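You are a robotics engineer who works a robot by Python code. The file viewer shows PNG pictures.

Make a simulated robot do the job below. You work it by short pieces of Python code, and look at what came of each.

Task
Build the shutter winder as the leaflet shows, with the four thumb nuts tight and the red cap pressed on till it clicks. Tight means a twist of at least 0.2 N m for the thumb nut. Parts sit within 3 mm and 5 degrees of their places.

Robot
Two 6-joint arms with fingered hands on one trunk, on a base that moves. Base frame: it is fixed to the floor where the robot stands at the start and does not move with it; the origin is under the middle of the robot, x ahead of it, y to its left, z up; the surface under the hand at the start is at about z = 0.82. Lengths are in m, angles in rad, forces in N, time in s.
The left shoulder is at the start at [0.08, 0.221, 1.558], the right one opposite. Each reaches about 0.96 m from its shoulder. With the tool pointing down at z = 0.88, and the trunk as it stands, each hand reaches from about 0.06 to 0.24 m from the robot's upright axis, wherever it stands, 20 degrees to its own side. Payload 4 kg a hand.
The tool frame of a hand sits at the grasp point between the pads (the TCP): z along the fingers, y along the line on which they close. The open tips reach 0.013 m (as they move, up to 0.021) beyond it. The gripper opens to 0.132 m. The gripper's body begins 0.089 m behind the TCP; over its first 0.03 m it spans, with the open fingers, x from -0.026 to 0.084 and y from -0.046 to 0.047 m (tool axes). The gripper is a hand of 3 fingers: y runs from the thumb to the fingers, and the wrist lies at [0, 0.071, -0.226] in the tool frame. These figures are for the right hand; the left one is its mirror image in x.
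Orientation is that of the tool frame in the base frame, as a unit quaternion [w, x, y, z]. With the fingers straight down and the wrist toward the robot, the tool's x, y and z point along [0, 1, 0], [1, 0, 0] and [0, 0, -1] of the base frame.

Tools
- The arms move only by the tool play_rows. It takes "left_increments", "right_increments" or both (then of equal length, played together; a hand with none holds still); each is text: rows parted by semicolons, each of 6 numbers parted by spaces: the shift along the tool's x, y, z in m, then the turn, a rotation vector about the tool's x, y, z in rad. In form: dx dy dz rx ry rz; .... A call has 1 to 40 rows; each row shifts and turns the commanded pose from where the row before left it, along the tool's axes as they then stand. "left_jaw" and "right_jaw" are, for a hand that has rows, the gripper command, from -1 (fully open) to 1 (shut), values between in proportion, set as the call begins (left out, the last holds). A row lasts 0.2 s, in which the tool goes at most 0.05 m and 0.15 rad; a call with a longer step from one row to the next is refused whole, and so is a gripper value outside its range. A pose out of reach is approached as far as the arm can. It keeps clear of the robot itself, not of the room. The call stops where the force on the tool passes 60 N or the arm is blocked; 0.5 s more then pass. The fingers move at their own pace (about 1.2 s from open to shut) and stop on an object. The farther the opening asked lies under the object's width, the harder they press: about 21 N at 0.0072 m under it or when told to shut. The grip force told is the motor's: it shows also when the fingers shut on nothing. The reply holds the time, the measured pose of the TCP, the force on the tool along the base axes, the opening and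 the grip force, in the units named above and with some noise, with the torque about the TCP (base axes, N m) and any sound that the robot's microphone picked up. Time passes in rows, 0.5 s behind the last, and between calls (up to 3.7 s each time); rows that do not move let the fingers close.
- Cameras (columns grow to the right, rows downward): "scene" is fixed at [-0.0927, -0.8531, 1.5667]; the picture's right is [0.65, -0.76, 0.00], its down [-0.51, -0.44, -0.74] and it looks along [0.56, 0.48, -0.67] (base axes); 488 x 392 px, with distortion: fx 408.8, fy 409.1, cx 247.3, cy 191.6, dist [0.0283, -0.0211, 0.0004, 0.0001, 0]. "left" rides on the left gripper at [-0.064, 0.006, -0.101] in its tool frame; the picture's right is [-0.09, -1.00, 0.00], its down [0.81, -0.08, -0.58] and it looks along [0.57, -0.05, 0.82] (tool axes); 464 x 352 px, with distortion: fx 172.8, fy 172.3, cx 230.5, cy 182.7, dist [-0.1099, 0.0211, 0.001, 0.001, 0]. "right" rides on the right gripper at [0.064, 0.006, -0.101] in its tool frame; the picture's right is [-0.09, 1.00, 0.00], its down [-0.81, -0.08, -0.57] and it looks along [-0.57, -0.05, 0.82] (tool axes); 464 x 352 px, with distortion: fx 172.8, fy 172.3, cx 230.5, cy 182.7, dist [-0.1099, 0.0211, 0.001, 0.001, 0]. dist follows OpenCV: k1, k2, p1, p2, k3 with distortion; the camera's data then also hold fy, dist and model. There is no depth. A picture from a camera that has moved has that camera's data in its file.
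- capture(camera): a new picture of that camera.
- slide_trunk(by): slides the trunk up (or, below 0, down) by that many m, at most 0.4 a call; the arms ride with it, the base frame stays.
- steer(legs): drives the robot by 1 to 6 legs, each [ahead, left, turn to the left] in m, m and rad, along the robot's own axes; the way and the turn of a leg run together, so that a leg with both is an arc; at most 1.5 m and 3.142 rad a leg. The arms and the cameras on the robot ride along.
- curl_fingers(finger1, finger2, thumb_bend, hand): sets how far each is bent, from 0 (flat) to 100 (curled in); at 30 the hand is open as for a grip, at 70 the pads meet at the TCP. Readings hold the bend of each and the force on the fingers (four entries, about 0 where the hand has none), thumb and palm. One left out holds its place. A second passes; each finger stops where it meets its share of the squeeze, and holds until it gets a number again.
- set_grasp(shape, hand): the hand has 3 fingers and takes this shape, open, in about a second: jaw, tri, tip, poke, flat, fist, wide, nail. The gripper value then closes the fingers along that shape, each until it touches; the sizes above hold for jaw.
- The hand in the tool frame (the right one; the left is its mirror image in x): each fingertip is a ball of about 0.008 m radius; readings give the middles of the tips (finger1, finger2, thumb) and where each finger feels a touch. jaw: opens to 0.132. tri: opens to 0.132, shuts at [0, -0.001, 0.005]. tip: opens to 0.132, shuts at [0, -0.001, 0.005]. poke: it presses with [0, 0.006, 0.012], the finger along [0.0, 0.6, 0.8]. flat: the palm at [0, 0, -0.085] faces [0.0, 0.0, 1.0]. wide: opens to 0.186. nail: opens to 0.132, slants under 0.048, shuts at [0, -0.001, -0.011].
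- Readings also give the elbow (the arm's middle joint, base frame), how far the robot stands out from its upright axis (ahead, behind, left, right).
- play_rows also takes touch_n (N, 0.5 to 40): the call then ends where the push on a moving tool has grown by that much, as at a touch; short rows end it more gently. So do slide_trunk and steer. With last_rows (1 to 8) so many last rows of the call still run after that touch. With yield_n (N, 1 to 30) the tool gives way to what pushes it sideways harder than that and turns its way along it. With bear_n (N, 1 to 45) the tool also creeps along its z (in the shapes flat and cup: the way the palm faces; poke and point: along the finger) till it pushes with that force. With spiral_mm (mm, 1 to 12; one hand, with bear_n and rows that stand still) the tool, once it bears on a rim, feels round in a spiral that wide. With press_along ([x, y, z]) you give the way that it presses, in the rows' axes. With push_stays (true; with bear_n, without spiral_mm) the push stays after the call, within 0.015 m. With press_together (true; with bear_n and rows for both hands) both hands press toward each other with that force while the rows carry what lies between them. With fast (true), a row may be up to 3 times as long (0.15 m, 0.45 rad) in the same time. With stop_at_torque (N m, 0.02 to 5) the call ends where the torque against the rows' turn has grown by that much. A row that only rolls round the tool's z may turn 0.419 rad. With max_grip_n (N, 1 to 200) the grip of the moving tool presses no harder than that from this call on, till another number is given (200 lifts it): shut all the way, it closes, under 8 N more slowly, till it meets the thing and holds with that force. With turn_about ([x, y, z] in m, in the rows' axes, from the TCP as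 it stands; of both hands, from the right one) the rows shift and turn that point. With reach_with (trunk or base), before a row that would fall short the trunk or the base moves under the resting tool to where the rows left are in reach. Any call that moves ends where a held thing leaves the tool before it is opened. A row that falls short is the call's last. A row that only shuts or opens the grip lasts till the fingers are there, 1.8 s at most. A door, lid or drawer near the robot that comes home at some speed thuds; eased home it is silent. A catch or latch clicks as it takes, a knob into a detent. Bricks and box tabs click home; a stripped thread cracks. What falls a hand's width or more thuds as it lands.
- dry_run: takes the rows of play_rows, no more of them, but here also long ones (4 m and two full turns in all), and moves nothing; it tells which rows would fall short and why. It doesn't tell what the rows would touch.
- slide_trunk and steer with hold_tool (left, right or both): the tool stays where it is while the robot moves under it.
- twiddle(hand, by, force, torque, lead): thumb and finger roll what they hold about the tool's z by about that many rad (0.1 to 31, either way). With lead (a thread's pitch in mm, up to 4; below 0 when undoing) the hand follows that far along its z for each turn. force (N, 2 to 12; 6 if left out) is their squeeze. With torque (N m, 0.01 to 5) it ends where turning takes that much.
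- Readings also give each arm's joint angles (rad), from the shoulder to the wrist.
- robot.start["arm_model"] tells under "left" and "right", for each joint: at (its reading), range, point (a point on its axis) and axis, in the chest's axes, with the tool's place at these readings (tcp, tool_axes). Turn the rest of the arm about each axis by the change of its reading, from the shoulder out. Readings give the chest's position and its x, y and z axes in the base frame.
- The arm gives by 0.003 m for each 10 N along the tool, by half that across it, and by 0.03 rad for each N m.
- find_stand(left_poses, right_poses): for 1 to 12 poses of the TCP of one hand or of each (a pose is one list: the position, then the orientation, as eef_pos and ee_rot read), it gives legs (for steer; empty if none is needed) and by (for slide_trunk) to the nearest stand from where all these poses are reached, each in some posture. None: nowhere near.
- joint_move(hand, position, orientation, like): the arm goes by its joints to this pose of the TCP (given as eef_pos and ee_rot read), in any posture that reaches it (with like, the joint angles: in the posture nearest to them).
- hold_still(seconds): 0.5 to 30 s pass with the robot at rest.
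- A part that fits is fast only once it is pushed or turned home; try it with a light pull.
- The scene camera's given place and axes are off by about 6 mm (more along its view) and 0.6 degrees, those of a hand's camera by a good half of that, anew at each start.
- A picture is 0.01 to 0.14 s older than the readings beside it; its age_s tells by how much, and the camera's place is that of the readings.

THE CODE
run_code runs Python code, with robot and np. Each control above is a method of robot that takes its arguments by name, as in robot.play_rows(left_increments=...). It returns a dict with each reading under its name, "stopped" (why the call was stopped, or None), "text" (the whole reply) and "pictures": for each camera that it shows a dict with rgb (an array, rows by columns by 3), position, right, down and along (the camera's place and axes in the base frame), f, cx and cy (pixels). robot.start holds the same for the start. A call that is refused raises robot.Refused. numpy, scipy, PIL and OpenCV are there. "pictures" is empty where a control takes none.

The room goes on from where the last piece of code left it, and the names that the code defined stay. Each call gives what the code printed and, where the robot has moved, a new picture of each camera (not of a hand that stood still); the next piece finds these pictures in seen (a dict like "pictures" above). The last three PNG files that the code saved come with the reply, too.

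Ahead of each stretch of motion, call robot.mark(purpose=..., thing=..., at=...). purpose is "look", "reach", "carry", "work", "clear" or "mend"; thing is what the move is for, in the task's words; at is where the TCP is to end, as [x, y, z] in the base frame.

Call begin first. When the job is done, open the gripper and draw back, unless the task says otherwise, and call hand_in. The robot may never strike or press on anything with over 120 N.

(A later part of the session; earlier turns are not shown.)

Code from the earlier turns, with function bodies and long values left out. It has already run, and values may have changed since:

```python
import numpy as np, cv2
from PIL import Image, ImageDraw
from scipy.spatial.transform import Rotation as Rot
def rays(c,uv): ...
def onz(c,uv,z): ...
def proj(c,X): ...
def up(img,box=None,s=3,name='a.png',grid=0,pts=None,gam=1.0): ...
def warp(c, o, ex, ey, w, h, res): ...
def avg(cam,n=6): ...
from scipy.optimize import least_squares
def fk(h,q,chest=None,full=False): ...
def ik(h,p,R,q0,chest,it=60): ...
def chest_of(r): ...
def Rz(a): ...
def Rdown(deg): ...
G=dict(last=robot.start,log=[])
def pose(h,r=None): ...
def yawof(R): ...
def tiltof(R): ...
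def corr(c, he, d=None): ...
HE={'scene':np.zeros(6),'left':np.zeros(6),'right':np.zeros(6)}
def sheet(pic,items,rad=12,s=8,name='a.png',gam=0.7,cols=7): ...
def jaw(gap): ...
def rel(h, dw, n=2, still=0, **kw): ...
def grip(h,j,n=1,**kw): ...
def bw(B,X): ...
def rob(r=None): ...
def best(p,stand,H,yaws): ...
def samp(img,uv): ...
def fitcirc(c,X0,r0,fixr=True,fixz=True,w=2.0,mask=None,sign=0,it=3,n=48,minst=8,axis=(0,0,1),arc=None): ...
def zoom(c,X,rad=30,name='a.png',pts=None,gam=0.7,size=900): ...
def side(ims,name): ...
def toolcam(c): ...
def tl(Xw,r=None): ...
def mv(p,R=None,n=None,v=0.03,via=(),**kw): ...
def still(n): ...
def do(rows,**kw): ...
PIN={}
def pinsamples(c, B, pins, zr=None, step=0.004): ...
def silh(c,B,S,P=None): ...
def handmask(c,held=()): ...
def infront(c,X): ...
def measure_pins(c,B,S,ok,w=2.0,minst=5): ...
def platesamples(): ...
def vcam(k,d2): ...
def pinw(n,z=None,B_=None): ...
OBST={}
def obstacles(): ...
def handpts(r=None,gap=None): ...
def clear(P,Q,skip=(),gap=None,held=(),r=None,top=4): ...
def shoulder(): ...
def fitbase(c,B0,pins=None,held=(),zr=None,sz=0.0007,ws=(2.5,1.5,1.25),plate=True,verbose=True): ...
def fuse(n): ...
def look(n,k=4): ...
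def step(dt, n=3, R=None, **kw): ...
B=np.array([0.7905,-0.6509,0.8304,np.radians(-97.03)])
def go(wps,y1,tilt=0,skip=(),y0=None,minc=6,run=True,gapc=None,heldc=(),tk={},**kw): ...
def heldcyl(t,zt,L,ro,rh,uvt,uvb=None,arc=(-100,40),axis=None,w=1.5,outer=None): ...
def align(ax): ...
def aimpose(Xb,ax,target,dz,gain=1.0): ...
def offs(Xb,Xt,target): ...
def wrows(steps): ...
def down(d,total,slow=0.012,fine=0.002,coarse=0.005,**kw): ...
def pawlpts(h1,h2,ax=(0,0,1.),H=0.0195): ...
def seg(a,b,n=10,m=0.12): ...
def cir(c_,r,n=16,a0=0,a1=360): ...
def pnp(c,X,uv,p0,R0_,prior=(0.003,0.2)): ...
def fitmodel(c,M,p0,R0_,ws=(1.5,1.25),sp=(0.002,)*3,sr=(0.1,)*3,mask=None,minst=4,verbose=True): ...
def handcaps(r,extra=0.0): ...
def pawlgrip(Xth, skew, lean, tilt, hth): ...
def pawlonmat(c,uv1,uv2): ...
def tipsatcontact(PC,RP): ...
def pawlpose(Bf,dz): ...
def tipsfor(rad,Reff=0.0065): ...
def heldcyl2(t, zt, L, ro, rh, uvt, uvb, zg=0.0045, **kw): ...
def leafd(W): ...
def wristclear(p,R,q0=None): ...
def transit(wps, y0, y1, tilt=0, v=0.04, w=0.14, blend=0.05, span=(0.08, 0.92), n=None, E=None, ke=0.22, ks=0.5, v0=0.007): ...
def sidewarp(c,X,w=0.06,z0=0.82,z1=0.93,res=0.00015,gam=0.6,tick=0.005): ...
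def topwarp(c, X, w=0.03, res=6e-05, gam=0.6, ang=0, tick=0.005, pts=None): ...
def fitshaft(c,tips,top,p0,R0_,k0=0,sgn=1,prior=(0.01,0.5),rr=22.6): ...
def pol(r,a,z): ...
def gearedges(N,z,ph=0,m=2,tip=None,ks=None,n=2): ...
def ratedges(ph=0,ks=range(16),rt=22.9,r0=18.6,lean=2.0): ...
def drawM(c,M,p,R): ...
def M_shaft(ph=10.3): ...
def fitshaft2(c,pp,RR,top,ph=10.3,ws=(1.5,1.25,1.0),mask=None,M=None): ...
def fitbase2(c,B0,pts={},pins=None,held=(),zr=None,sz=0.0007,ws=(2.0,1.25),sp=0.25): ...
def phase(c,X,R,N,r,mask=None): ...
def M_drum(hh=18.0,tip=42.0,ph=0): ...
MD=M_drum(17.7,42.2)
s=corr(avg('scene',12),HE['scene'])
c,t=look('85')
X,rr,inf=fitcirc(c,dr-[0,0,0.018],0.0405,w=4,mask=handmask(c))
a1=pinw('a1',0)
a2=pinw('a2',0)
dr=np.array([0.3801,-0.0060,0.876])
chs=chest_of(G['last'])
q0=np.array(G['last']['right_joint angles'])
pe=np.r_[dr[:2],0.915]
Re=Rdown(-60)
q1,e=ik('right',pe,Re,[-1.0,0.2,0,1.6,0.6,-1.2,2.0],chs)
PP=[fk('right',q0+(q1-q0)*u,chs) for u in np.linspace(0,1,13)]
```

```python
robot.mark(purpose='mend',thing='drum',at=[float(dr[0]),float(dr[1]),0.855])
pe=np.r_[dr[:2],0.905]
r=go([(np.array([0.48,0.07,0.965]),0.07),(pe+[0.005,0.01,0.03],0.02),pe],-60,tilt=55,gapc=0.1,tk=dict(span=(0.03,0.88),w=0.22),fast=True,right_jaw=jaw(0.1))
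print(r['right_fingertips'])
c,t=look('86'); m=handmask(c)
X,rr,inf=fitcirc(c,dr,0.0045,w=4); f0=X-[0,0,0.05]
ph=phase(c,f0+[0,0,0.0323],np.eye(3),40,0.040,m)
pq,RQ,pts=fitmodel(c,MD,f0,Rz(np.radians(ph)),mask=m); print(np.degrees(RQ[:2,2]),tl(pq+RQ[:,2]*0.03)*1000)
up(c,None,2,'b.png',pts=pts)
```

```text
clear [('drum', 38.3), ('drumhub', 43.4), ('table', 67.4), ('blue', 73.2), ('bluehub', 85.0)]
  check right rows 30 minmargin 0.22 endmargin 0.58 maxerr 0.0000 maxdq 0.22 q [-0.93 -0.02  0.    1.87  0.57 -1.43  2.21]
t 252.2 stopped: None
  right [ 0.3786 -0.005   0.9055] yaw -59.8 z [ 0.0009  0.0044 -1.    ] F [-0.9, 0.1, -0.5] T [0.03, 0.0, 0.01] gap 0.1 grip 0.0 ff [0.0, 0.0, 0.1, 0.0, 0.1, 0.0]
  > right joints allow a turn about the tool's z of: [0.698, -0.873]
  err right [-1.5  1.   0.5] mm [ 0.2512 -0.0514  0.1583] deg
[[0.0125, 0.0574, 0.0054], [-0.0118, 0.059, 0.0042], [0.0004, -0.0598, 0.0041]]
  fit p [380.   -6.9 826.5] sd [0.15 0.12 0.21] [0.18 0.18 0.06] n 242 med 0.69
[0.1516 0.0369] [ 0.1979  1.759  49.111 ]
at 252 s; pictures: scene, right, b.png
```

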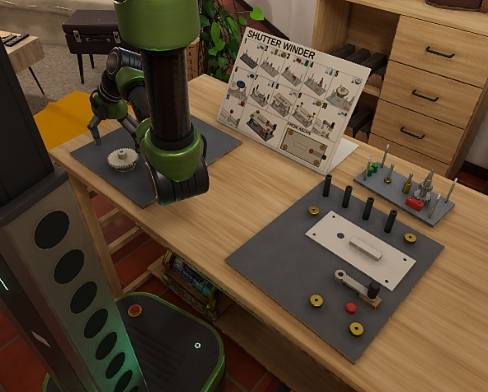

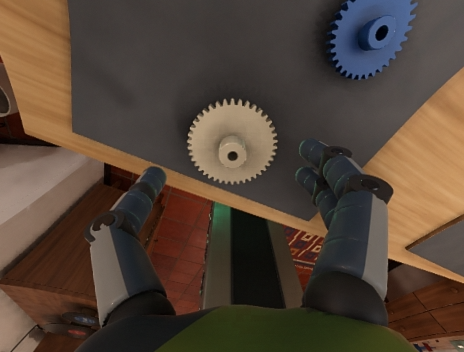

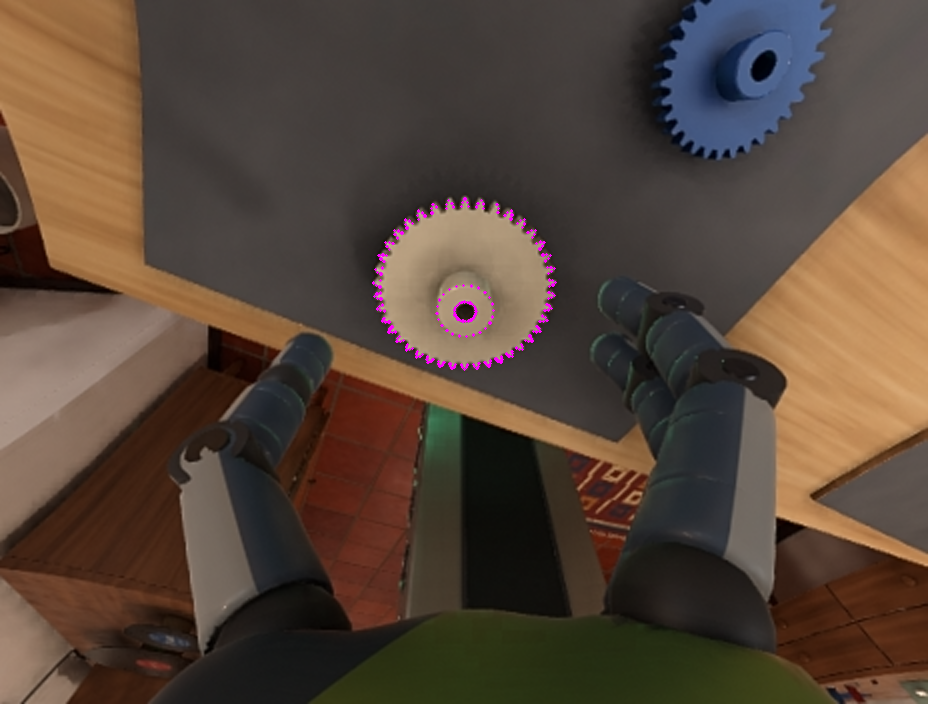

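```python
p,R=pose('right'); pg=np.r_[pq[:2],0.8548]-R@[0,0.0005,0]
r=mv(pg,R,n=6)
r=grip('right',jaw(0.062),2)
print(r['right_fingertips'],r.get('right_touch'))
robot.mark(purpose='carry',thing='drum',at=[float(x) for x in pinw('a1',0.037)])
r=rel('right',[0,0,0.012],n=3)
print(r['right_fingertips'],r.get('right_touch'))
c,t=look('87'); m=handmask(c)
p,R=pose('right'); Xb,RS,pts=fitmodel(t,MD,np.array([0,0.0005,0.0285]),R.T@RQ,mask=m,ws=(2.5,1.5,1.0)); Xt=Xb+RS[:,2]*0.05; print(Xb*1000,Xt*1000,np.degrees(RS[:2,2]))
zoom(t,[0,0,0.0],90,'b.png',pts=pts,gam=0.8)
```

```text
check right rows 6 minmargin 0.59 endmargin 0.70 maxerr 0.0000 maxdq 0.04 q [-0.93 -0.04  0.    1.74  0.59 -1.3   2.13]
t 253.8 stopped: None
  right [ 0.3793 -0.0057  0.8534] yaw -59.8 z [-0.001   0.0039 -1.    ] F [-0.6, -0.2, -0.7] T [0.0, -0.01, 0.01] gap 0.1 grip 0.2 ff [0.0, 0.0, 0.0, 0.0, 0.0, 0.1]
  > right joints allow a turn about the tool's z of: [0.698, -1.047]
  err right [-0.4337  0.7628 -1.4017] mm [-0.0531  0.1443 -0.0183] deg
t 255.5 stopped: None
  right [ 0.3794 -0.0057  0.8529] yaw -59.8 z [-0.001   0.0039 -1.    ] F [0.5, 0.2, 0.2] T [-0.05, -0.01, 0.01] gap 0.0656 grip 12.3 ff [6.7, 6.4, 0.1, 0.0, 14.6, 0.1]
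  > right joints allow a turn about the tool's z of: [0.698, -1.047]
[[0.0121, 0.0422, 0.0048], [-0.0119, 0.0414, 0.0049], [0.0002, -0.0417, 0.0038]] [[0.0097, 0.039, -0.0007], [-0.0109, 0.0392, -0.0005], [-0.0004, -0.0363, 0.0001]]
t 256.8 stopped: None
  right [ 0.379  -0.0066  0.866 ] yaw -59.8 z [ 0.0009  0.0044 -1.    ] F [-0.2, -0.7, -0.9] T [0.03, 0.01, 0.0] gap 0.0597 grip 1.2 ff [1.4, 2.1, 0.0, 0.1, 2.9, 0.0]
  > right joints allow a turn about the tool's z of: [0.698, -1.047]
[[0.0113, 0.0371, 0.0044], [-0.0118, 0.039, 0.0046], [-0.0003, -0.0394, 0.004]] [[0.0089, 0.0366, -0.002], [-0.0111, 0.0352, -0.0009], [-0.0009, -0.0329, -0.0026]]
  fit p [-0.6 -0.5 29. ] sd [0.27 0.22 0.27] [0.29 0.25 0.13] n 48 med 0.76
[-0.5784 -0.5106 29.0182] [  0.211    0.8229 -20.9578] [0.9045 1.5281]
at 257 s; pictures: scene, right, b.png
```

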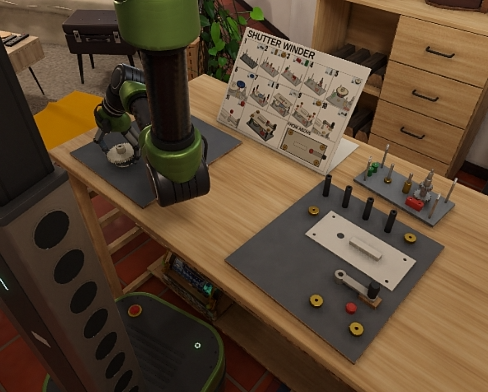

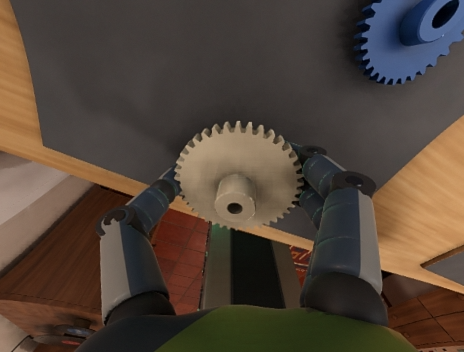

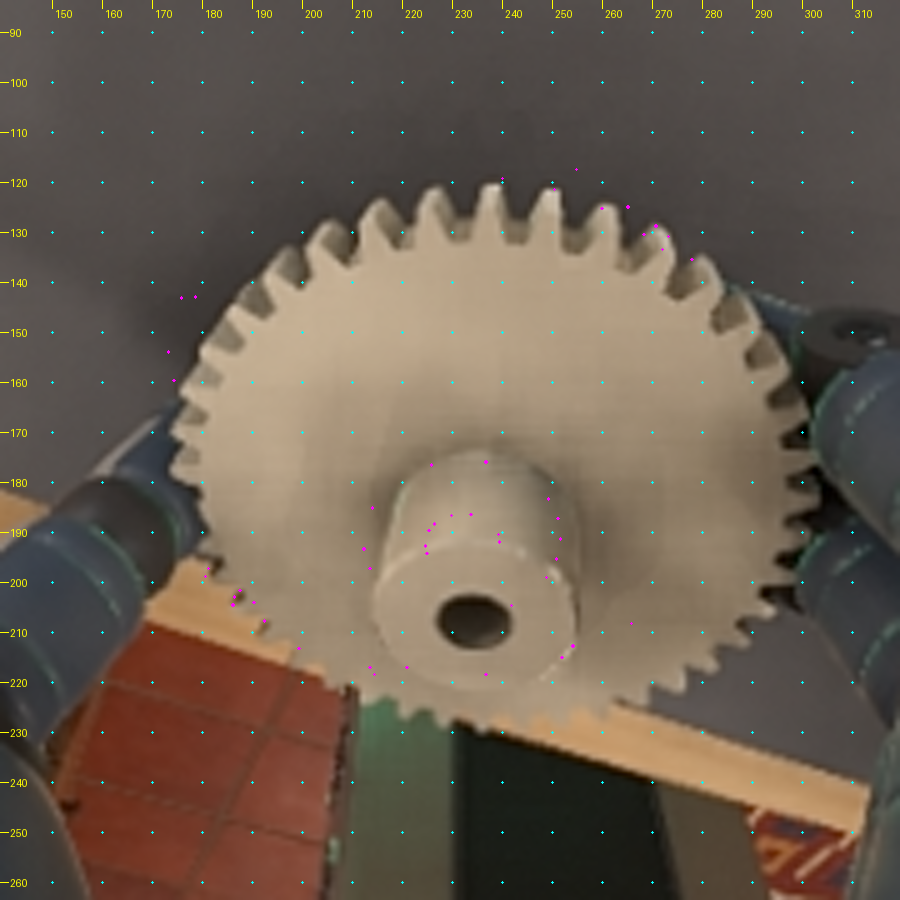

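```python
c,t=look('88')
tips=[(238.2,120.2),(250.1,120.8),(260.9,123.9),(271.4,128.3),(279.8,134.6),(226.6,120.7),(215.5,123.1),(205.3,127.7),(197.2,132.7)]
ks=[0,1,2,3,4,-1,-2,-3,-4]
def drumpnp(t,tips,ks,hole,far=(),p0=np.array([0,0,0.017]),sg=1):
    R0_=np.diag([1,-1,-1.]); X=[pol(42.2,-9*k*sg,32.3) for k in ks]+[(0,0,50)]
    return pnp(t,X,list(tips)+[hole],p0,R0_,(0.01,0.3))
pp,RR=drumpnp(t,tips,ks,(234.4,207.8)); print(pp*1000,np.degrees(RR[:2,2]))
allok=lambda uv:(uv[:,0]>178)&(uv[:,0]<298)
Xb,RS,pts=fitmodel(t,MD,pp,RR,mask=allok,ws=(2.5,1.5,1.0),sp=(0.004,)*3); Xt=Xb+RS[:,2]*0.05; print(Xb*1000,Xt*1000,np.degrees(RS[:2,2]))
zoom(t,[0,0,-0.005],80,'b.png',pts=pts,gam=0.8)
s=corr(avg('scene',12),HE['scene']); zoom(s,pose('right')[0],35,'a.png')
```

```text
pnp res [-0.2 -0.3 -0.1  0.2  0.8  0.2  1.3  0.8  2.6  1.2 -0.5  0.1 -0.8  0.5 -1.   0.5 -2.2  1.6 -0.1 -4.4]
[-10.1266   6.4902  13.525 ] [15.3204 -5.0289]
  fit p [-10.5   6.7  14.7] sd [0.13 0.15 0.13] [0.2  0.19 0.11] n 95 med 0.85
[-10.4977   6.7008  14.7269] [  2.8111   1.7727 -33.2167] [15.2508 -5.6472]
at 257 s; pictures: b.png, a.png
```

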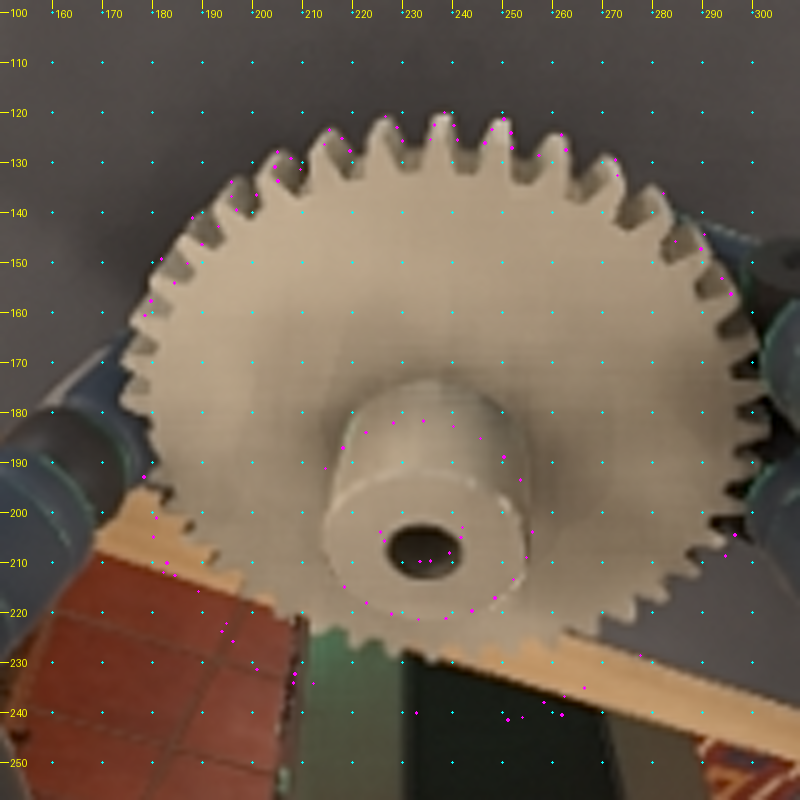

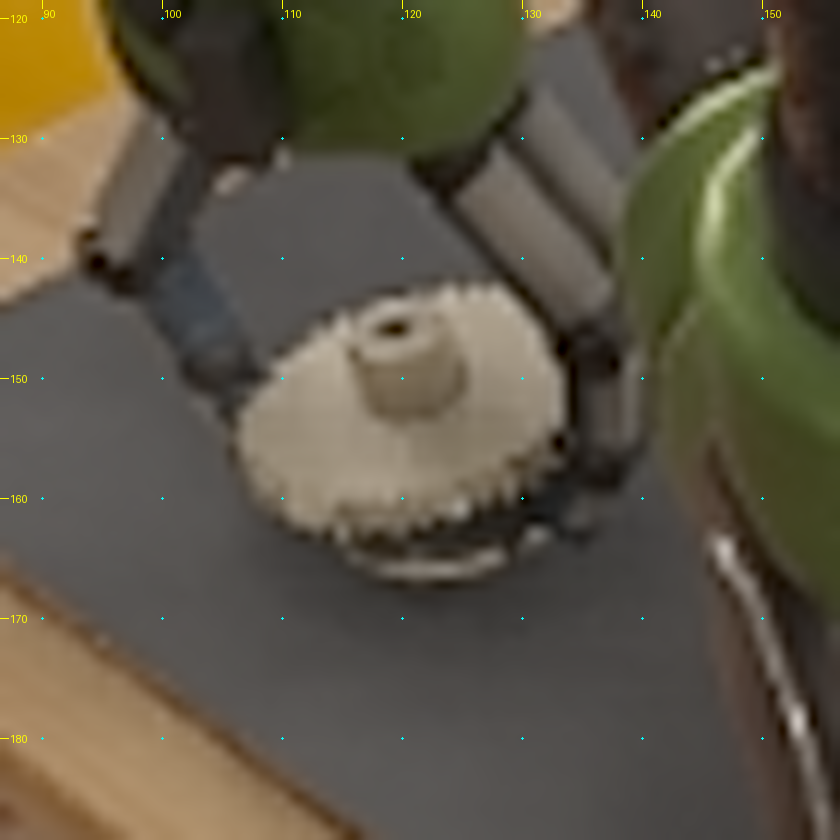

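```python
rimuv=np.array(tips+[(287.3,141.5),(295.7,153),(301,166),(303.5,178),(174,177.5),(173.6,169),(179.6,153),(188.5,141),(212,223.5),(219.5,227),(227.6,229),(236,230),(244.5,230),(252.5,229),(268.5,225),(275.6,222),(283,217.6),(289,212.5),(205,221.5)])
hubuv=np.array([(214,205),(216,198),(224,193),(235,191.3),(247,195),(254.8,205),(251,216),(240,221),(226,220.5),(217,213)])
def onpl(t,uv,p,R,z):
    d=rays(t,uv); o_=p+R[:,2]*z; k=((o_-t['position'])@R[:,2])/(d@R[:,2]); return ((t['position']+d*k[:,None])-o_)@R
def fitdisc(t,rings,pts,p0,R0_):
    T=lambda x:(p0+x[:3],Rot.from_rotvec([x[3],x[4],0]).as_matrix()@R0_)
    def f(x):
        p,R=T(x); o=[(np.hypot(*onpl(t,uv,p,R,z)[:,:2].T)-r)/0.0003 for uv,z,r in rings]+[onpl(t,[uv],p,R,z)[0,:2]/0.0001 for uv,z in pts]
        return np.concatenate(o)
    s=least_squares(f,np.zeros(5),x_scale=0.001,loss='soft_l1'); print(np.round(s.fun*0.3,1)); return T(s.x)
pp,RR=fitdisc(t,[(rimuv,0.0323,0.0422),(hubuv,0.05,0.0119)],[((234.4,207.8),0.05)],np.array([0,0,0.02]),np.diag([1,-1,-1.])); print(pp*1000,np.degrees(RR[:2,2]))
ph=phase(t,pp+RR[:,2]*0.0323,RR,40,0.040,allok)
Xb,RS,pts=fitmodel(t,MD,pp,RR@Rz(np.radians(ph)),mask=allok,ws=(1.5,1.25,1.0),sp=(0.004,)*3); Xt=Xb+RS[:,2]*0.05; print(Xb*1000,Xt*1000,np.degrees(RS[:2,2]))
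zoom(t,[0,0,-0.005],80,'b.png',pts=pts,gam=0.8)
```

```text
[ 1.1  1.4  1.1  1.   0.4  1.   0.9  0.3 -0.1 -0.  -0.6 -1.1 -0.8 -1.3 -0.8 -1.1 -0.8 -1.2 -0.   0.2  0.3  0.1 -0.2 -0.1 -0.   0.  -0.2  0.1 -0.4 -0.  -0.3
 -0.1 -0.2 -0.4 -0.5 -0.3  0.6 -0.4 -0.7  0.1]
[-1.2798  6.9285 17.7991] [-0.9468 -5.8735]
  fit p [-2.3  7.2 18.4] sd [0.12 0.08 0.11] [0.11 0.1  0.05] n 183 med 0.62
[-2.2908  7.162  18.4098] [ -2.914    1.6957 -31.2866] [-0.7141 -6.2638]
at 257 s; pictures: b.png
```

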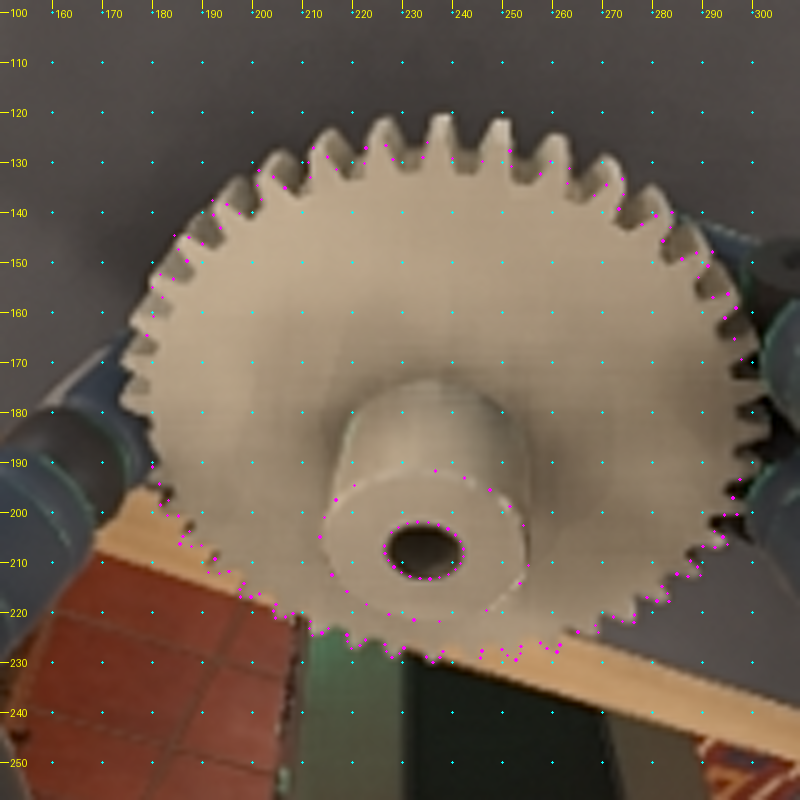

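```python
E1=align(Xb-Xt); R=Rdown(-177)@E1
p0=pose('right')[0]; p=pinw('a1')+[0,0,0.009]-R@Xb
OBST.pop('drum',None); OBST.pop('drumhub',None)
hc=[(Xb+[0.024*np.cos(a),0.024*np.sin(a),-0.005],0.005) for a in np.linspace(0,6.28,16)]+[(Xb+[0.038*np.cos(a),0.038*np.sin(a),-0.028],0.005) for a in np.linspace(0,6.28,24)]
wps=[(np.r_[p0[:2]+[0.02,-0.03],0.915],0.04),(np.array([0.67,-0.53,0.95]),0.1),(np.r_[p[0],p[1],0.95],0.012),p]
kw=dict(skip=('a1',),heldc=hc,tk=dict(span=(0.08,0.9),E=E1,v=0.032,ks=0.25,v0=0.005,ke=0.2))
pl=go(wps,-177,run=False,**kw)
print([wristclear(P_,Q_) for P_,Q_ in list(zip(*pl['right']))[-14::4]])
r=go(wps,-177,**kw)
print(r['right_fingertips'],r.get('right_touch'))
c,t=look('89')
zoom(t,[0,0,-0.005],80,'b.png',pts=pts,gam=0.8)
up(c,None,2,'a.png')
```

```text
clear [('table', 20.5), ('s1', 21.2), ('a2', 24.8), ('s2', 27.2), ('p1', 35.3)]
  check right rows 34 minmargin 0.35 endmargin 0.41 maxerr 0.0000 maxdq 0.11 q [ 0.64  0.32  0.    1.45  0.41 -1.07  2.59]
[{'m': np.float64(0.52), 'cyl': 269, 'low': 173, 'fore': 208, 'palm': 144}, {'m': np.float64(0.35), 'cyl': 211, 'low': 138, 'fore': 196, 'palm': 114}, {'m': np.float64(0.37), 'cyl': 183, 'low': 130, 'fore': 188, 'palm': 112}, {'m': np.float64(0.41), 'cyl': 171, 'low': 125, 'fore': 176, 'palm': 109}]
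  clear [('table', 20.5), ('s1', 21.2), ('a2', 24.8), ('s2', 27.2), ('p1', 35.3)]
  check right rows 34 minmargin 0.35 endmargin 0.41 maxerr 0.0000 maxdq 0.11 q [ 0.64  0.32  0.    1.45  0.41 -1.07  2.59]
t 264.0 stopped: None
  right [ 0.8023 -0.6044  0.9206] yaw -176.8 z [ 0.1056  0.0156 -0.9943] F [0.1, -0.1, -1.5] T [0.01, -0.04, -0.01] gap 0.0604 grip 0.1 ff [0.1, 1.8, 0.0, 0.0, 1.7, 0.1]
  > right joints allow a turn about the tool's z of: [0.175, -1.92]
  err right [ 0.4475 -0.87   -0.8524] mm [-0.163   0.1673  0.1592] deg
[[0.0113, 0.0371, 0.0044], [-0.0118, 0.039, 0.0046], [-0.0003, -0.0394, 0.004]] [None, [-0.0114, 0.0381, -0.0032], [-0.0011, -0.0328, -0.0022]]
at 264 s; pictures: scene, right, b.png, a.png
```

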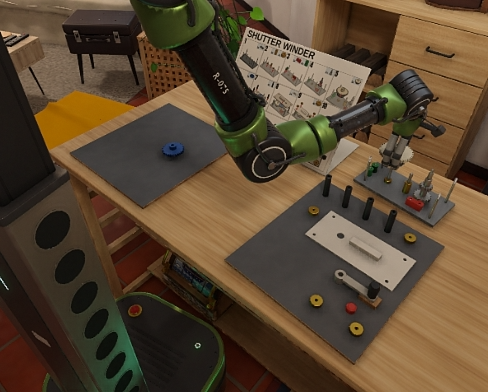

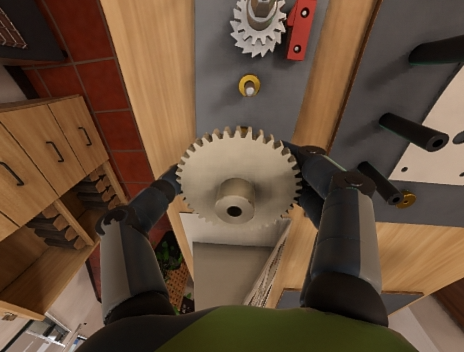

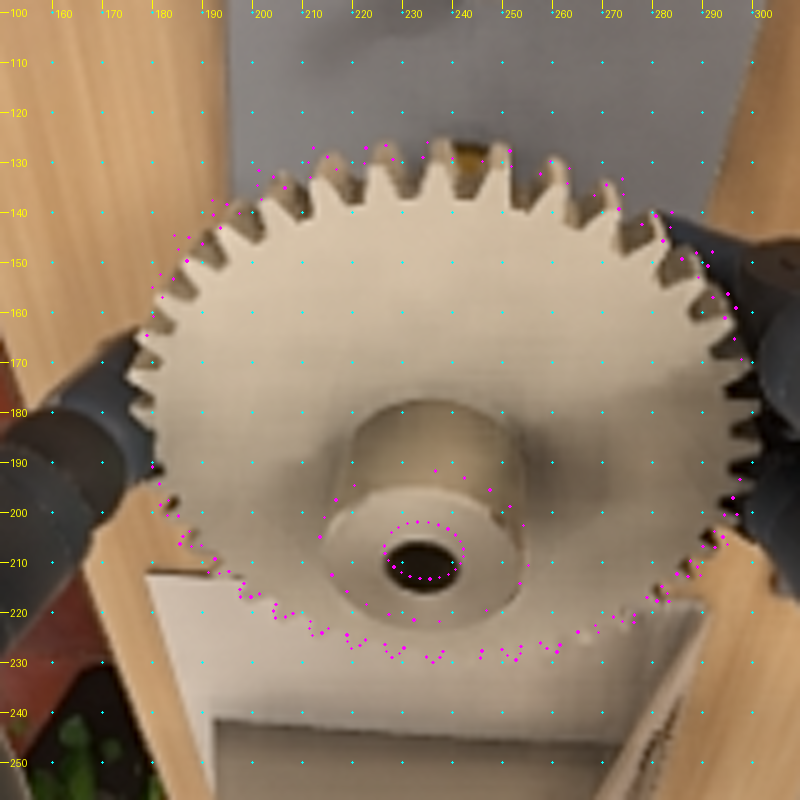

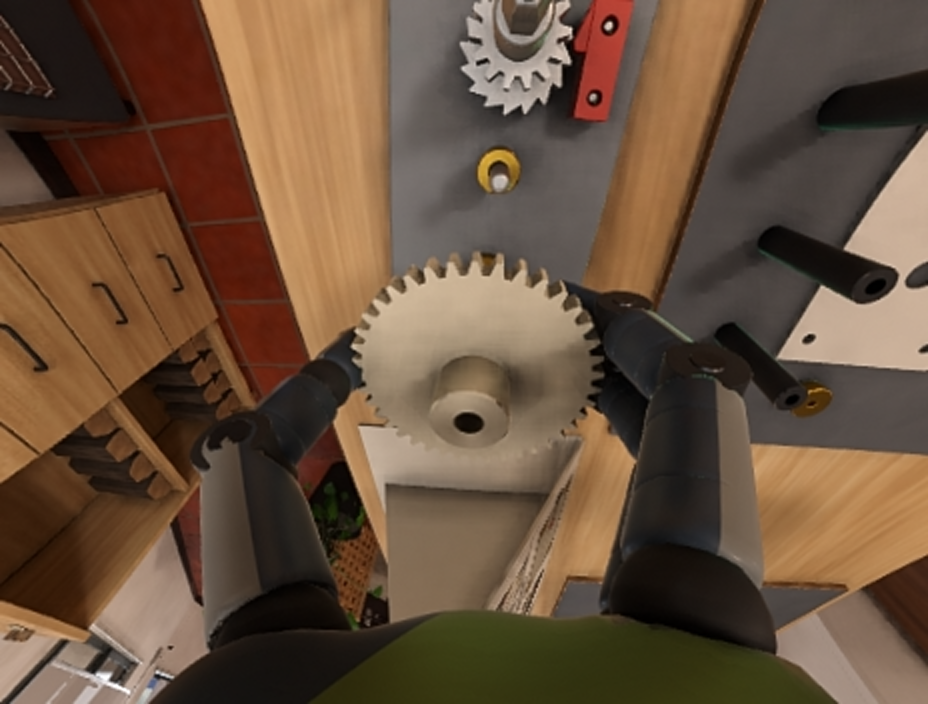

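```python
rim2=np.array([(174.6,172.6),(176.6,163.8),(180.2,156.2),(186,149),(193.4,142.2),(202.2,136.4),(213,132.2),(224.5,130),(237.4,129.2),(249.2,130.6),(261,133.6),(271.8,138.6),(281.2,145),(289.2,153),(295.4,161.2),(299.4,170),(301.4,178.6),(175.6,180.6),(219.5,225),(227.6,227),(236,228),(244.5,228),(252.5,227.4),(260.5,226.4),(268,224),(275.5,221),(283,217),(197,215.4),(204,219.4)])
pp,RR=fitdisc(t,[(rim2,0.0323,0.0422)],[((234.3,210.8),0.05)],Xb,RS); print(pp*1000,np.degrees(RR[:2,2]))
ph=phase(t,pp+RR[:,2]*0.0323,RR,40,0.040,allok)
Xb,RS,pts=fitmodel(t,MD,pp,RR@Rz(np.radians(ph)),mask=allok,ws=(1.25,1.0),sp=(0.004,)*3); Xt=Xb+RS[:,2]*0.05; print(Xb*1000,Xt*1000,np.degrees(RS[:2,2]))
zoom(t,[0,0,-0.005],80,'b.png',pts=pts,gam=0.8)
items=[(n,proj(c,pinw(n))) for n in ('a2','q1','q2')]+[('w2',proj(c,pinw('a2',0.033)))]
sheet(c,items,rad=14,s=12,name='a.png',cols=4)
d=offs(Xb,Xt,pinw('a1'))
```

```text
[-0.1 -0.1 -0.1 -0.2  0.   0.3  0.4  0.4  0.5  0.4  0.3  0.1 -0.2 -0.6 -0.6 -0.6 -0.6 -0.8 -0.3 -0.1 -0.1 -0.4 -0.3  0.2 -0.   0.1  0.5  0.6  0.4 -0.3 -0.1]
[-3.3066  7.1194 20.0925] [-4.2476 -6.593 ]
  fit p [-4.8  7.  19.6] sd [0.13 0.09 0.11] [0.12 0.1  0.06] n 198 med 0.69
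[-4.7901  6.9812 19.6438] [ -6.447    1.2073 -29.994 ] [-1.8987 -6.6164]
  target - foot mm [-0.5 -1.6 -7. ] lean deg [-0.5 -1.4]
at 264 s; pictures: b.png, a.png
```

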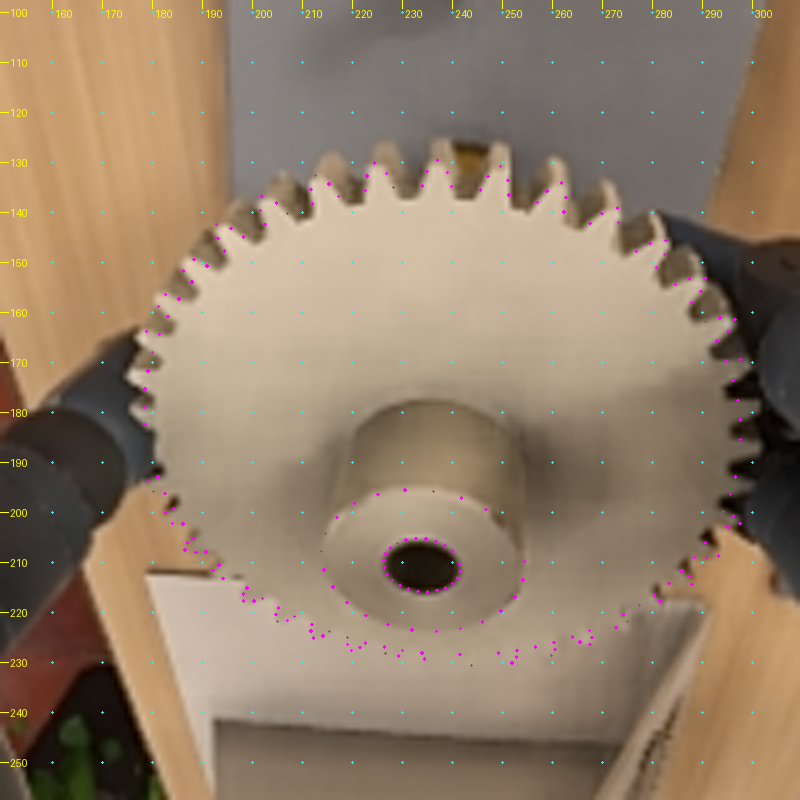

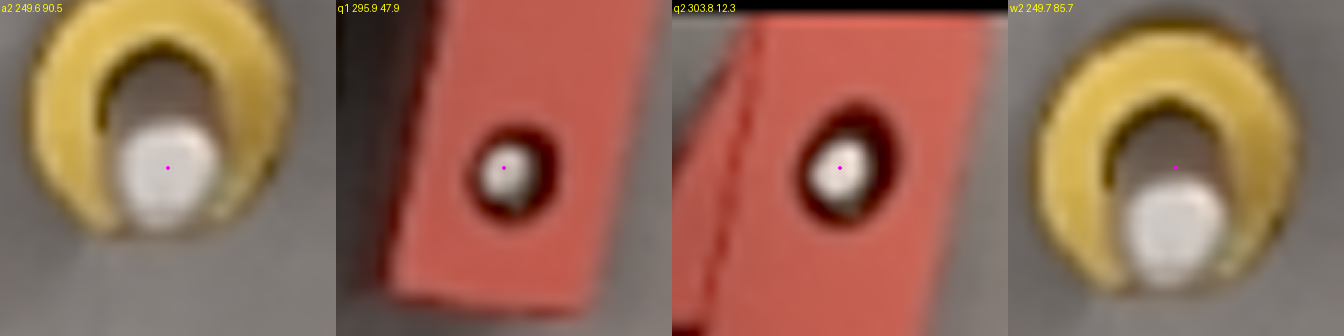

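```python
def rect(c_,p,R,z,w=0.095,res=0.00011,pts=None,gam=1.0):
    o_=p+R[:,2]*z-R[:,0]*w/2+R[:,1]*w/2; im=warp(c_,o_,R[:,0],-R[:,1],w,w,res); I=Image.fromarray(((im/255.)**gam*255).astype(np.uint8)); D=ImageDraw.Draw(I)
    for q in pts if pts is not None else []:
        x=(q[0]+w/2)/res; y=(w/2-q[1])/res; D.ellipse([x-1,y-1,x+1,y+1],fill=(255,0,255))
    return I
def teeth(N,rt,r0,ht,hr,z,ph=0):
    M=[]
    for k in range(N):
        a=ph+360/N*k; at=np.degrees(ht/rt); ar=np.degrees(hr/r0)
        for s_ in (-1,1): M+=seg(pol(r0,a+s_*ar,z),pol(rt,a+s_*at,z),2,0.3)
        M+=seg(pol(r0,a+ar,z),pol(r0,a+360/N-ar,z),1,0.5)
    return M
MT=teeth(40,42.2,37.6,0.6,2.1,32.3)
c86=fuse('86R'); m86=handmask(c86)
pq2,RQ2,_=fitmodel(c86,MT+cir((0,0,50),4.5,24),pq,RQ,mask=m86,ws=(1.25,1.0)); print(np.degrees(RQ2[:2,2]))
Xb2,RS2,_=fitmodel(t,MT+cir((0,0,50),4.5,24),Xb,RS,mask=allok,ws=(1.25,1.0),sp=(0.004,)*3); print(Xb2*1000,np.degrees(RS2[:2,2]))
P_=[m_[0] for m_ in MT+cir((0,0,0),12,40)]
side([rect(c86,pq2,RQ2,0.0323,pts=P_),rect(t,Xb2,RS2,0.0323,pts=P_)],'a.png')
```

```text
fit p [380.8  -6.5 828.5] sd [0.15 0.12 0.19] [0.2  0.18 0.06] n 219 med 0.46
[ 0.0915 -0.0485]
  fit p [-4.1  7.1 18.7] sd [0.1  0.07 0.09] [0.1  0.09 0.05] n 191 med 0.5
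[-4.1249  7.14   18.6984] [-1.8786 -6.7543]
at 264 s; pictures: a.png
```

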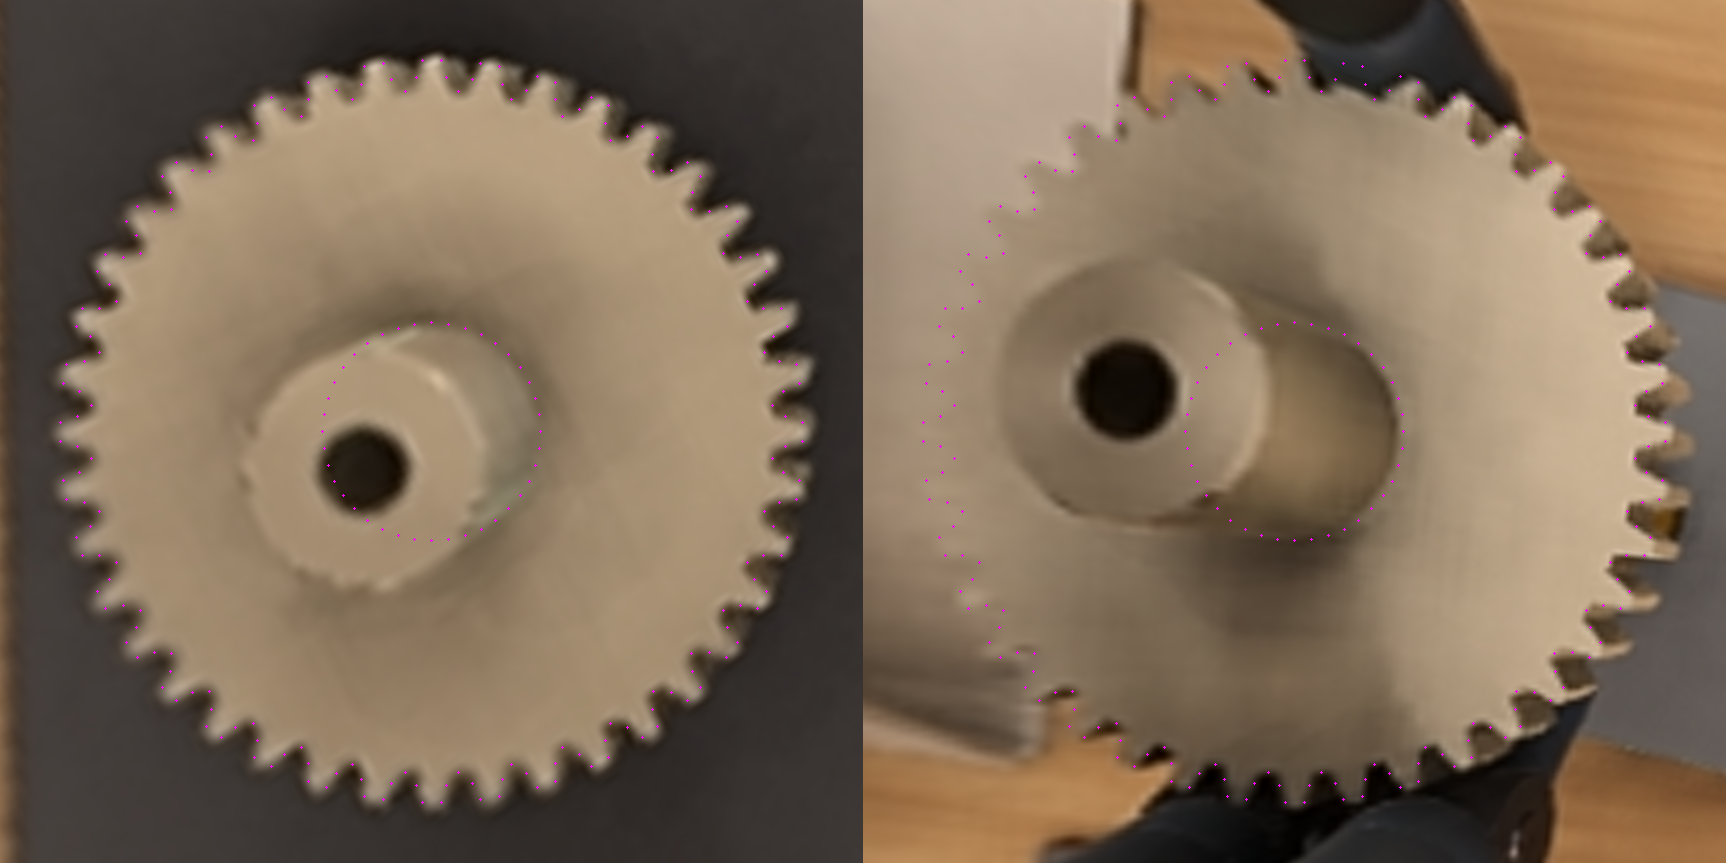

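```python
Xb=np.array([-0.0048,0.00705,0.0197]); Xt=Xb+RS[:,2]*0.05
p2,R2=aimpose(Xb,Xb-Xt,pinw('a1'),0.0028,gain=0.7)
r=mv(p2,R2,n=3)
print(r['right_fingertips'],r.get('right_touch'))
c,t=look('90')
Xb,RS,pts=fitmodel(t,MD,Xb,RS,mask=allok,ws=(1.5,1.25,1.0),sp=(0.004,)*3); Xt=Xb+RS[:,2]*0.05; print(Xb*1000,Xt*1000,np.degrees(RS[:2,2]))
zoom(t,[0,0,-0.005],80,'b.png',pts=pts,gam=0.8)
items=[(n,proj(c,pinw(n))) for n in ('a2','q1','q2')]+[('w2',proj(c,pinw('a2',0.033)))]
sheet(c,items,rad=14,s=12,name='a.png',cols=4)
d=offs(Xb,Xt,pinw('a1'))
```

```text
check right rows 3 minmargin 0.42 endmargin 0.43 maxerr 0.0000 maxdq 0.03 q [ 0.65  0.32  0.    1.43  0.43 -1.06  2.57]
t 264.9 stopped: None
  right [ 0.8027 -0.6033  0.9166] yaw -176.7 z [ 0.1135  0.033  -0.993 ] F [-0.2, -0.6, -1.3] T [0.0, 0.01, 0.04] gap 0.0604 grip 0.0 ff [0.1, 1.9, 0.0, 0.0, 1.6, 0.0]
  > right joints allow a turn about the tool's z of: [0.175, -1.92]
  err right [0.9952 3.021  0.1634] mm [ 0.0241 -0.15    0.1181] deg
[[0.0113, 0.0371, 0.0044], [-0.0118, 0.039, 0.0046], [-0.0003, -0.0394, 0.004]] [None, [-0.0113, 0.0383, -0.003], [-0.0008, -0.0327, -0.0022]]
  fit p [-4.9  7.  19.7] sd [0.12 0.07 0.11] [0.11 0.1  0.05] n 202 med 0.67
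[-4.8785  6.955  19.6991] [ -6.465    1.26   -29.9502] [-1.818 -6.526]
  target - foot mm [-0.8 -2.3 -3.3] lean deg [ 0.1 -0.3]
at 265 s; pictures: scene, right, b.png, a.png
```

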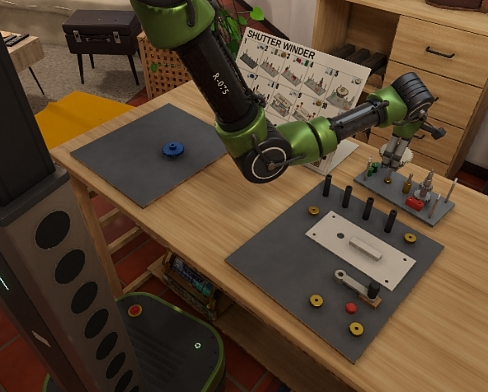

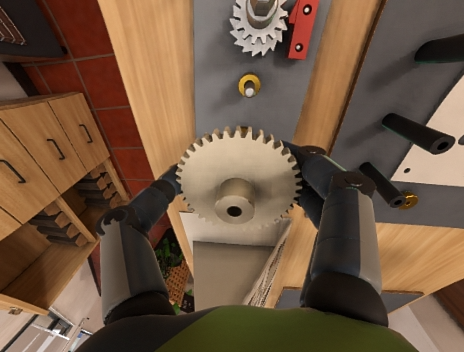

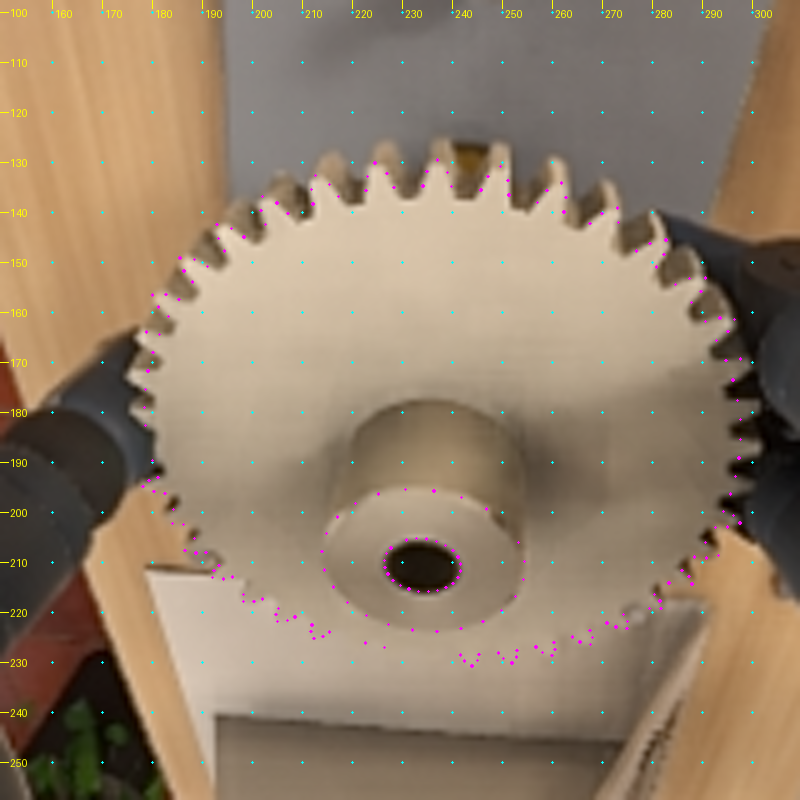

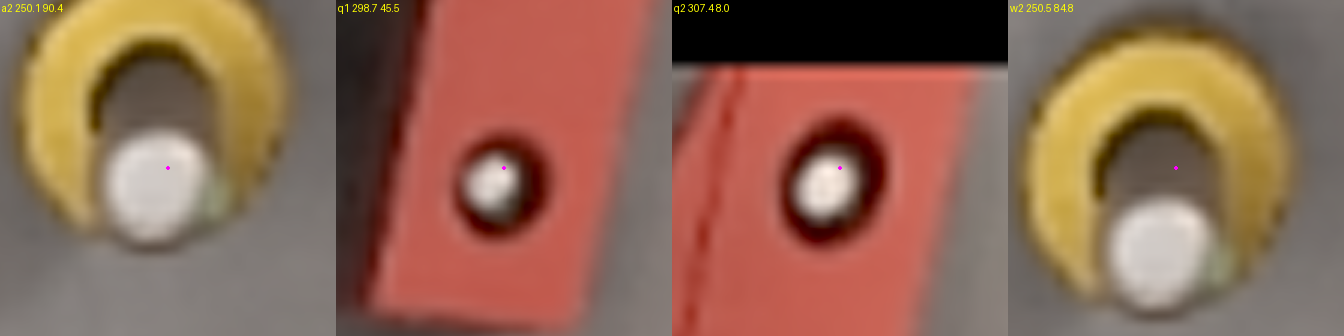

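```python
src='''
def bright(c,uv,rad=4.0,it=4):
    uv=np.array(uv,float); o_=np.arange(-rad,rad+.01,0.25); U,V=np.meshgrid(o_,o_); k=(U*U+V*V<=rad*rad)
    for i in range(it):
        I=samp(c['rgb'],np.stack([U+uv[0],V+uv[1]],-1)).min(2); lo=np.percentile(I[k],20); hi=np.percentile(I[k],97)
        W=np.clip((I-lo)/(hi-lo)-0.35,0,0.3)*k; uv=uv+np.array([(W*U).sum(),(W*V).sum()])/W.sum()
    return uv
def tipfit(c,B0,names,rads=None,show=True,**kw):
    P={}
    for n in names:
        X=pinw(n,B_=B0); rp=PIN[n][3]*c['f']/np.linalg.norm(X-c['position']); P[n]=bright(c,proj(c,X),rp*1.15+0.8)
    if show: sheet(c,list(P.items()),rad=9,s=12,name='a.png',cols=len(P))
    return fitbase2(c,B0,P,**kw)
'''
open('lib10.py','a').write(src); exec(src)
c,t=look('91')
Bf=tipfit(c,B,['a2','q1','q2'],sz=0.0004)
d=offs(Xb,Xt,pinw('a1',B_=Bf))
```

```text
base [ 0.791  -0.6505  0.8304] -97.06 d [0.5 0.4 0. ] sd [0.13 0.11 0.31] n 0 res [[0.0, 0.0], [-0.0, -0.1], [-0.0, 0.0]]
  target - foot mm [-0.1 -1.5 -3.4] lean deg [ 0.1 -0.4]
at 265 s; pictures: a.png
```

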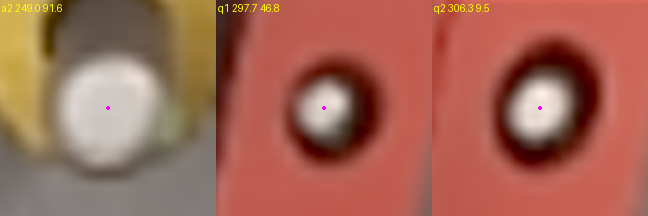

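```python
r=rel('right',d+[0,0,0.002],n=1,still=1)
c,t=look('92')
Xb,RS,pts=fitmodel(t,MD,Xb,RS,mask=allok,ws=(1.5,1.25,1.0),sp=(0.004,)*3); Xt=Xb+RS[:,2]*0.05
Bf=tipfit(c,B,['a2','q1','q2'],sz=0.0004)
d=offs(Xb,Xt,pinw('a1',B_=Bf))
```

```text
t 265.5 stopped: None
  right [ 0.8016 -0.6073  0.9158] yaw -176.7 z [ 0.1135  0.033  -0.993 ] F [0.4, -0.1, -0.7] T [0.02, 0.01, -0.01] gap 0.0604 grip 0.9 ff [0.1, 1.8, 0.1, 0.1, 1.7, 0.0]
  > right joints allow a turn about the tool's z of: [0.349, -1.92]
  fit p [-4.8  7.  19.6] sd [0.13 0.08 0.12] [0.12 0.1  0.06] n 193 med 0.65
  base [ 0.7904 -0.6515  0.8306] -97.06 d [-0.1 -0.6  0.2] sd [0.13 0.11 0.31] n 0 res [[0.1, -0.0], [-0.1, -0.1], [-0.0, 0.1]]
  target - foot mm [-0.4  1.1 -1.7] lean deg [-0.  -0.4]
at 266 s; pictures: scene, a.png
```

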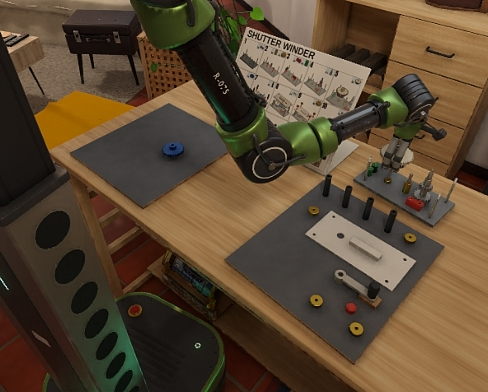

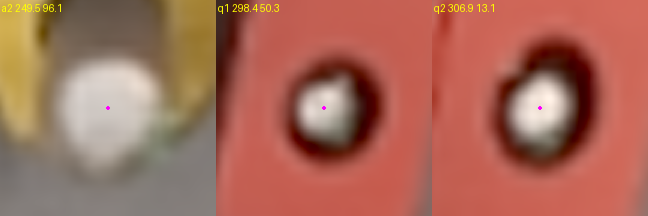

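```python
c,t=look('93')
Bf=tipfit(c,B,['a2','q1','q2'],sz=0.0004,show=False)
d=offs(Xb,Xt,pinw('a1',B_=Bf))
```

```text
base [ 0.7907 -0.6518  0.8306] -97.07 d [ 0.2 -0.9  0.2] sd [0.13 0.11 0.31] n 0 res [[0.1, -0.0], [-0.1, -0.1], [-0.0, 0.1]]
  target - foot mm [-0.4  1.1 -1.6] lean deg [-0.  -0.4]
at 266 s; pictures: none, as the robot has not moved
```

```python
r=do(wrows([(-0.0003,0.0007,-0.0004),(0,0,-0.001),(0,0,-0.0014),(0,0,-0.002),(0,0,-0.002)]),touch_n=3)
print(r['right_fingertips'],r.get('right_touch'))
c,t=look('94')
Xb2,RS2,pts=fitmodel(t,MD,Xb,RS,mask=allok,ws=(2.5,1.5,1.25,1.0),sp=(0.004,)*3); Xt2=Xb2+RS2[:,2]*0.05; print(Xb2*1000,Xt2*1000,np.degrees(RS2[:2,2]))
Bf=tipfit(c,B,['a2','q1','q2'],sz=0.0004,show=False)
d=offs(Xb2,Xt2,pinw('a1',B_=Bf))
zoom(t,[0,0,-0.005],80,'b.png',pts=pts,gam=0.8)
```

```text
t 267.1 stopped: None
  right [ 0.8025 -0.6067  0.9078] yaw -176.7 z [ 0.1135  0.033  -0.993 ] F [0.6, 0.0, -1.5] T [-0.03, 0.0, 0.01] gap 0.0604 grip 0.1 ff [0.2, 1.8, 0.1, 0.0, 1.7, 0.0]
  > right joints allow a turn about the tool's z of: [0.349, -1.92]
[[0.0113, 0.0371, 0.0044], [-0.0118, 0.039, 0.0046], [-0.0003, -0.0394, 0.004]] [None, [-0.0107, 0.0376, -0.0028], [-0.001, -0.033, -0.0018]]
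  fit p [-4.9  7.2 19.6] sd [0.12 0.08 0.11] [0.12 0.1  0.06] n 196 med 0.66
[-4.902   7.2402 19.6296] [ -6.4843   1.2347 -29.9832] [-1.8132 -6.8818]
  base [ 0.7907 -0.6515  0.8307] -97.07 d [ 0.2 -0.6  0.3] sd [0.12 0.1  0.3 ] n 0 res [[0.1, -0.1], [-0.1, -0.1], [-0.1, 0.2]]
  target - foot mm [-0.3 -0.1  4.9] lean deg [-0.3 -0.3]
at 267 s; pictures: scene, right, b.png
```

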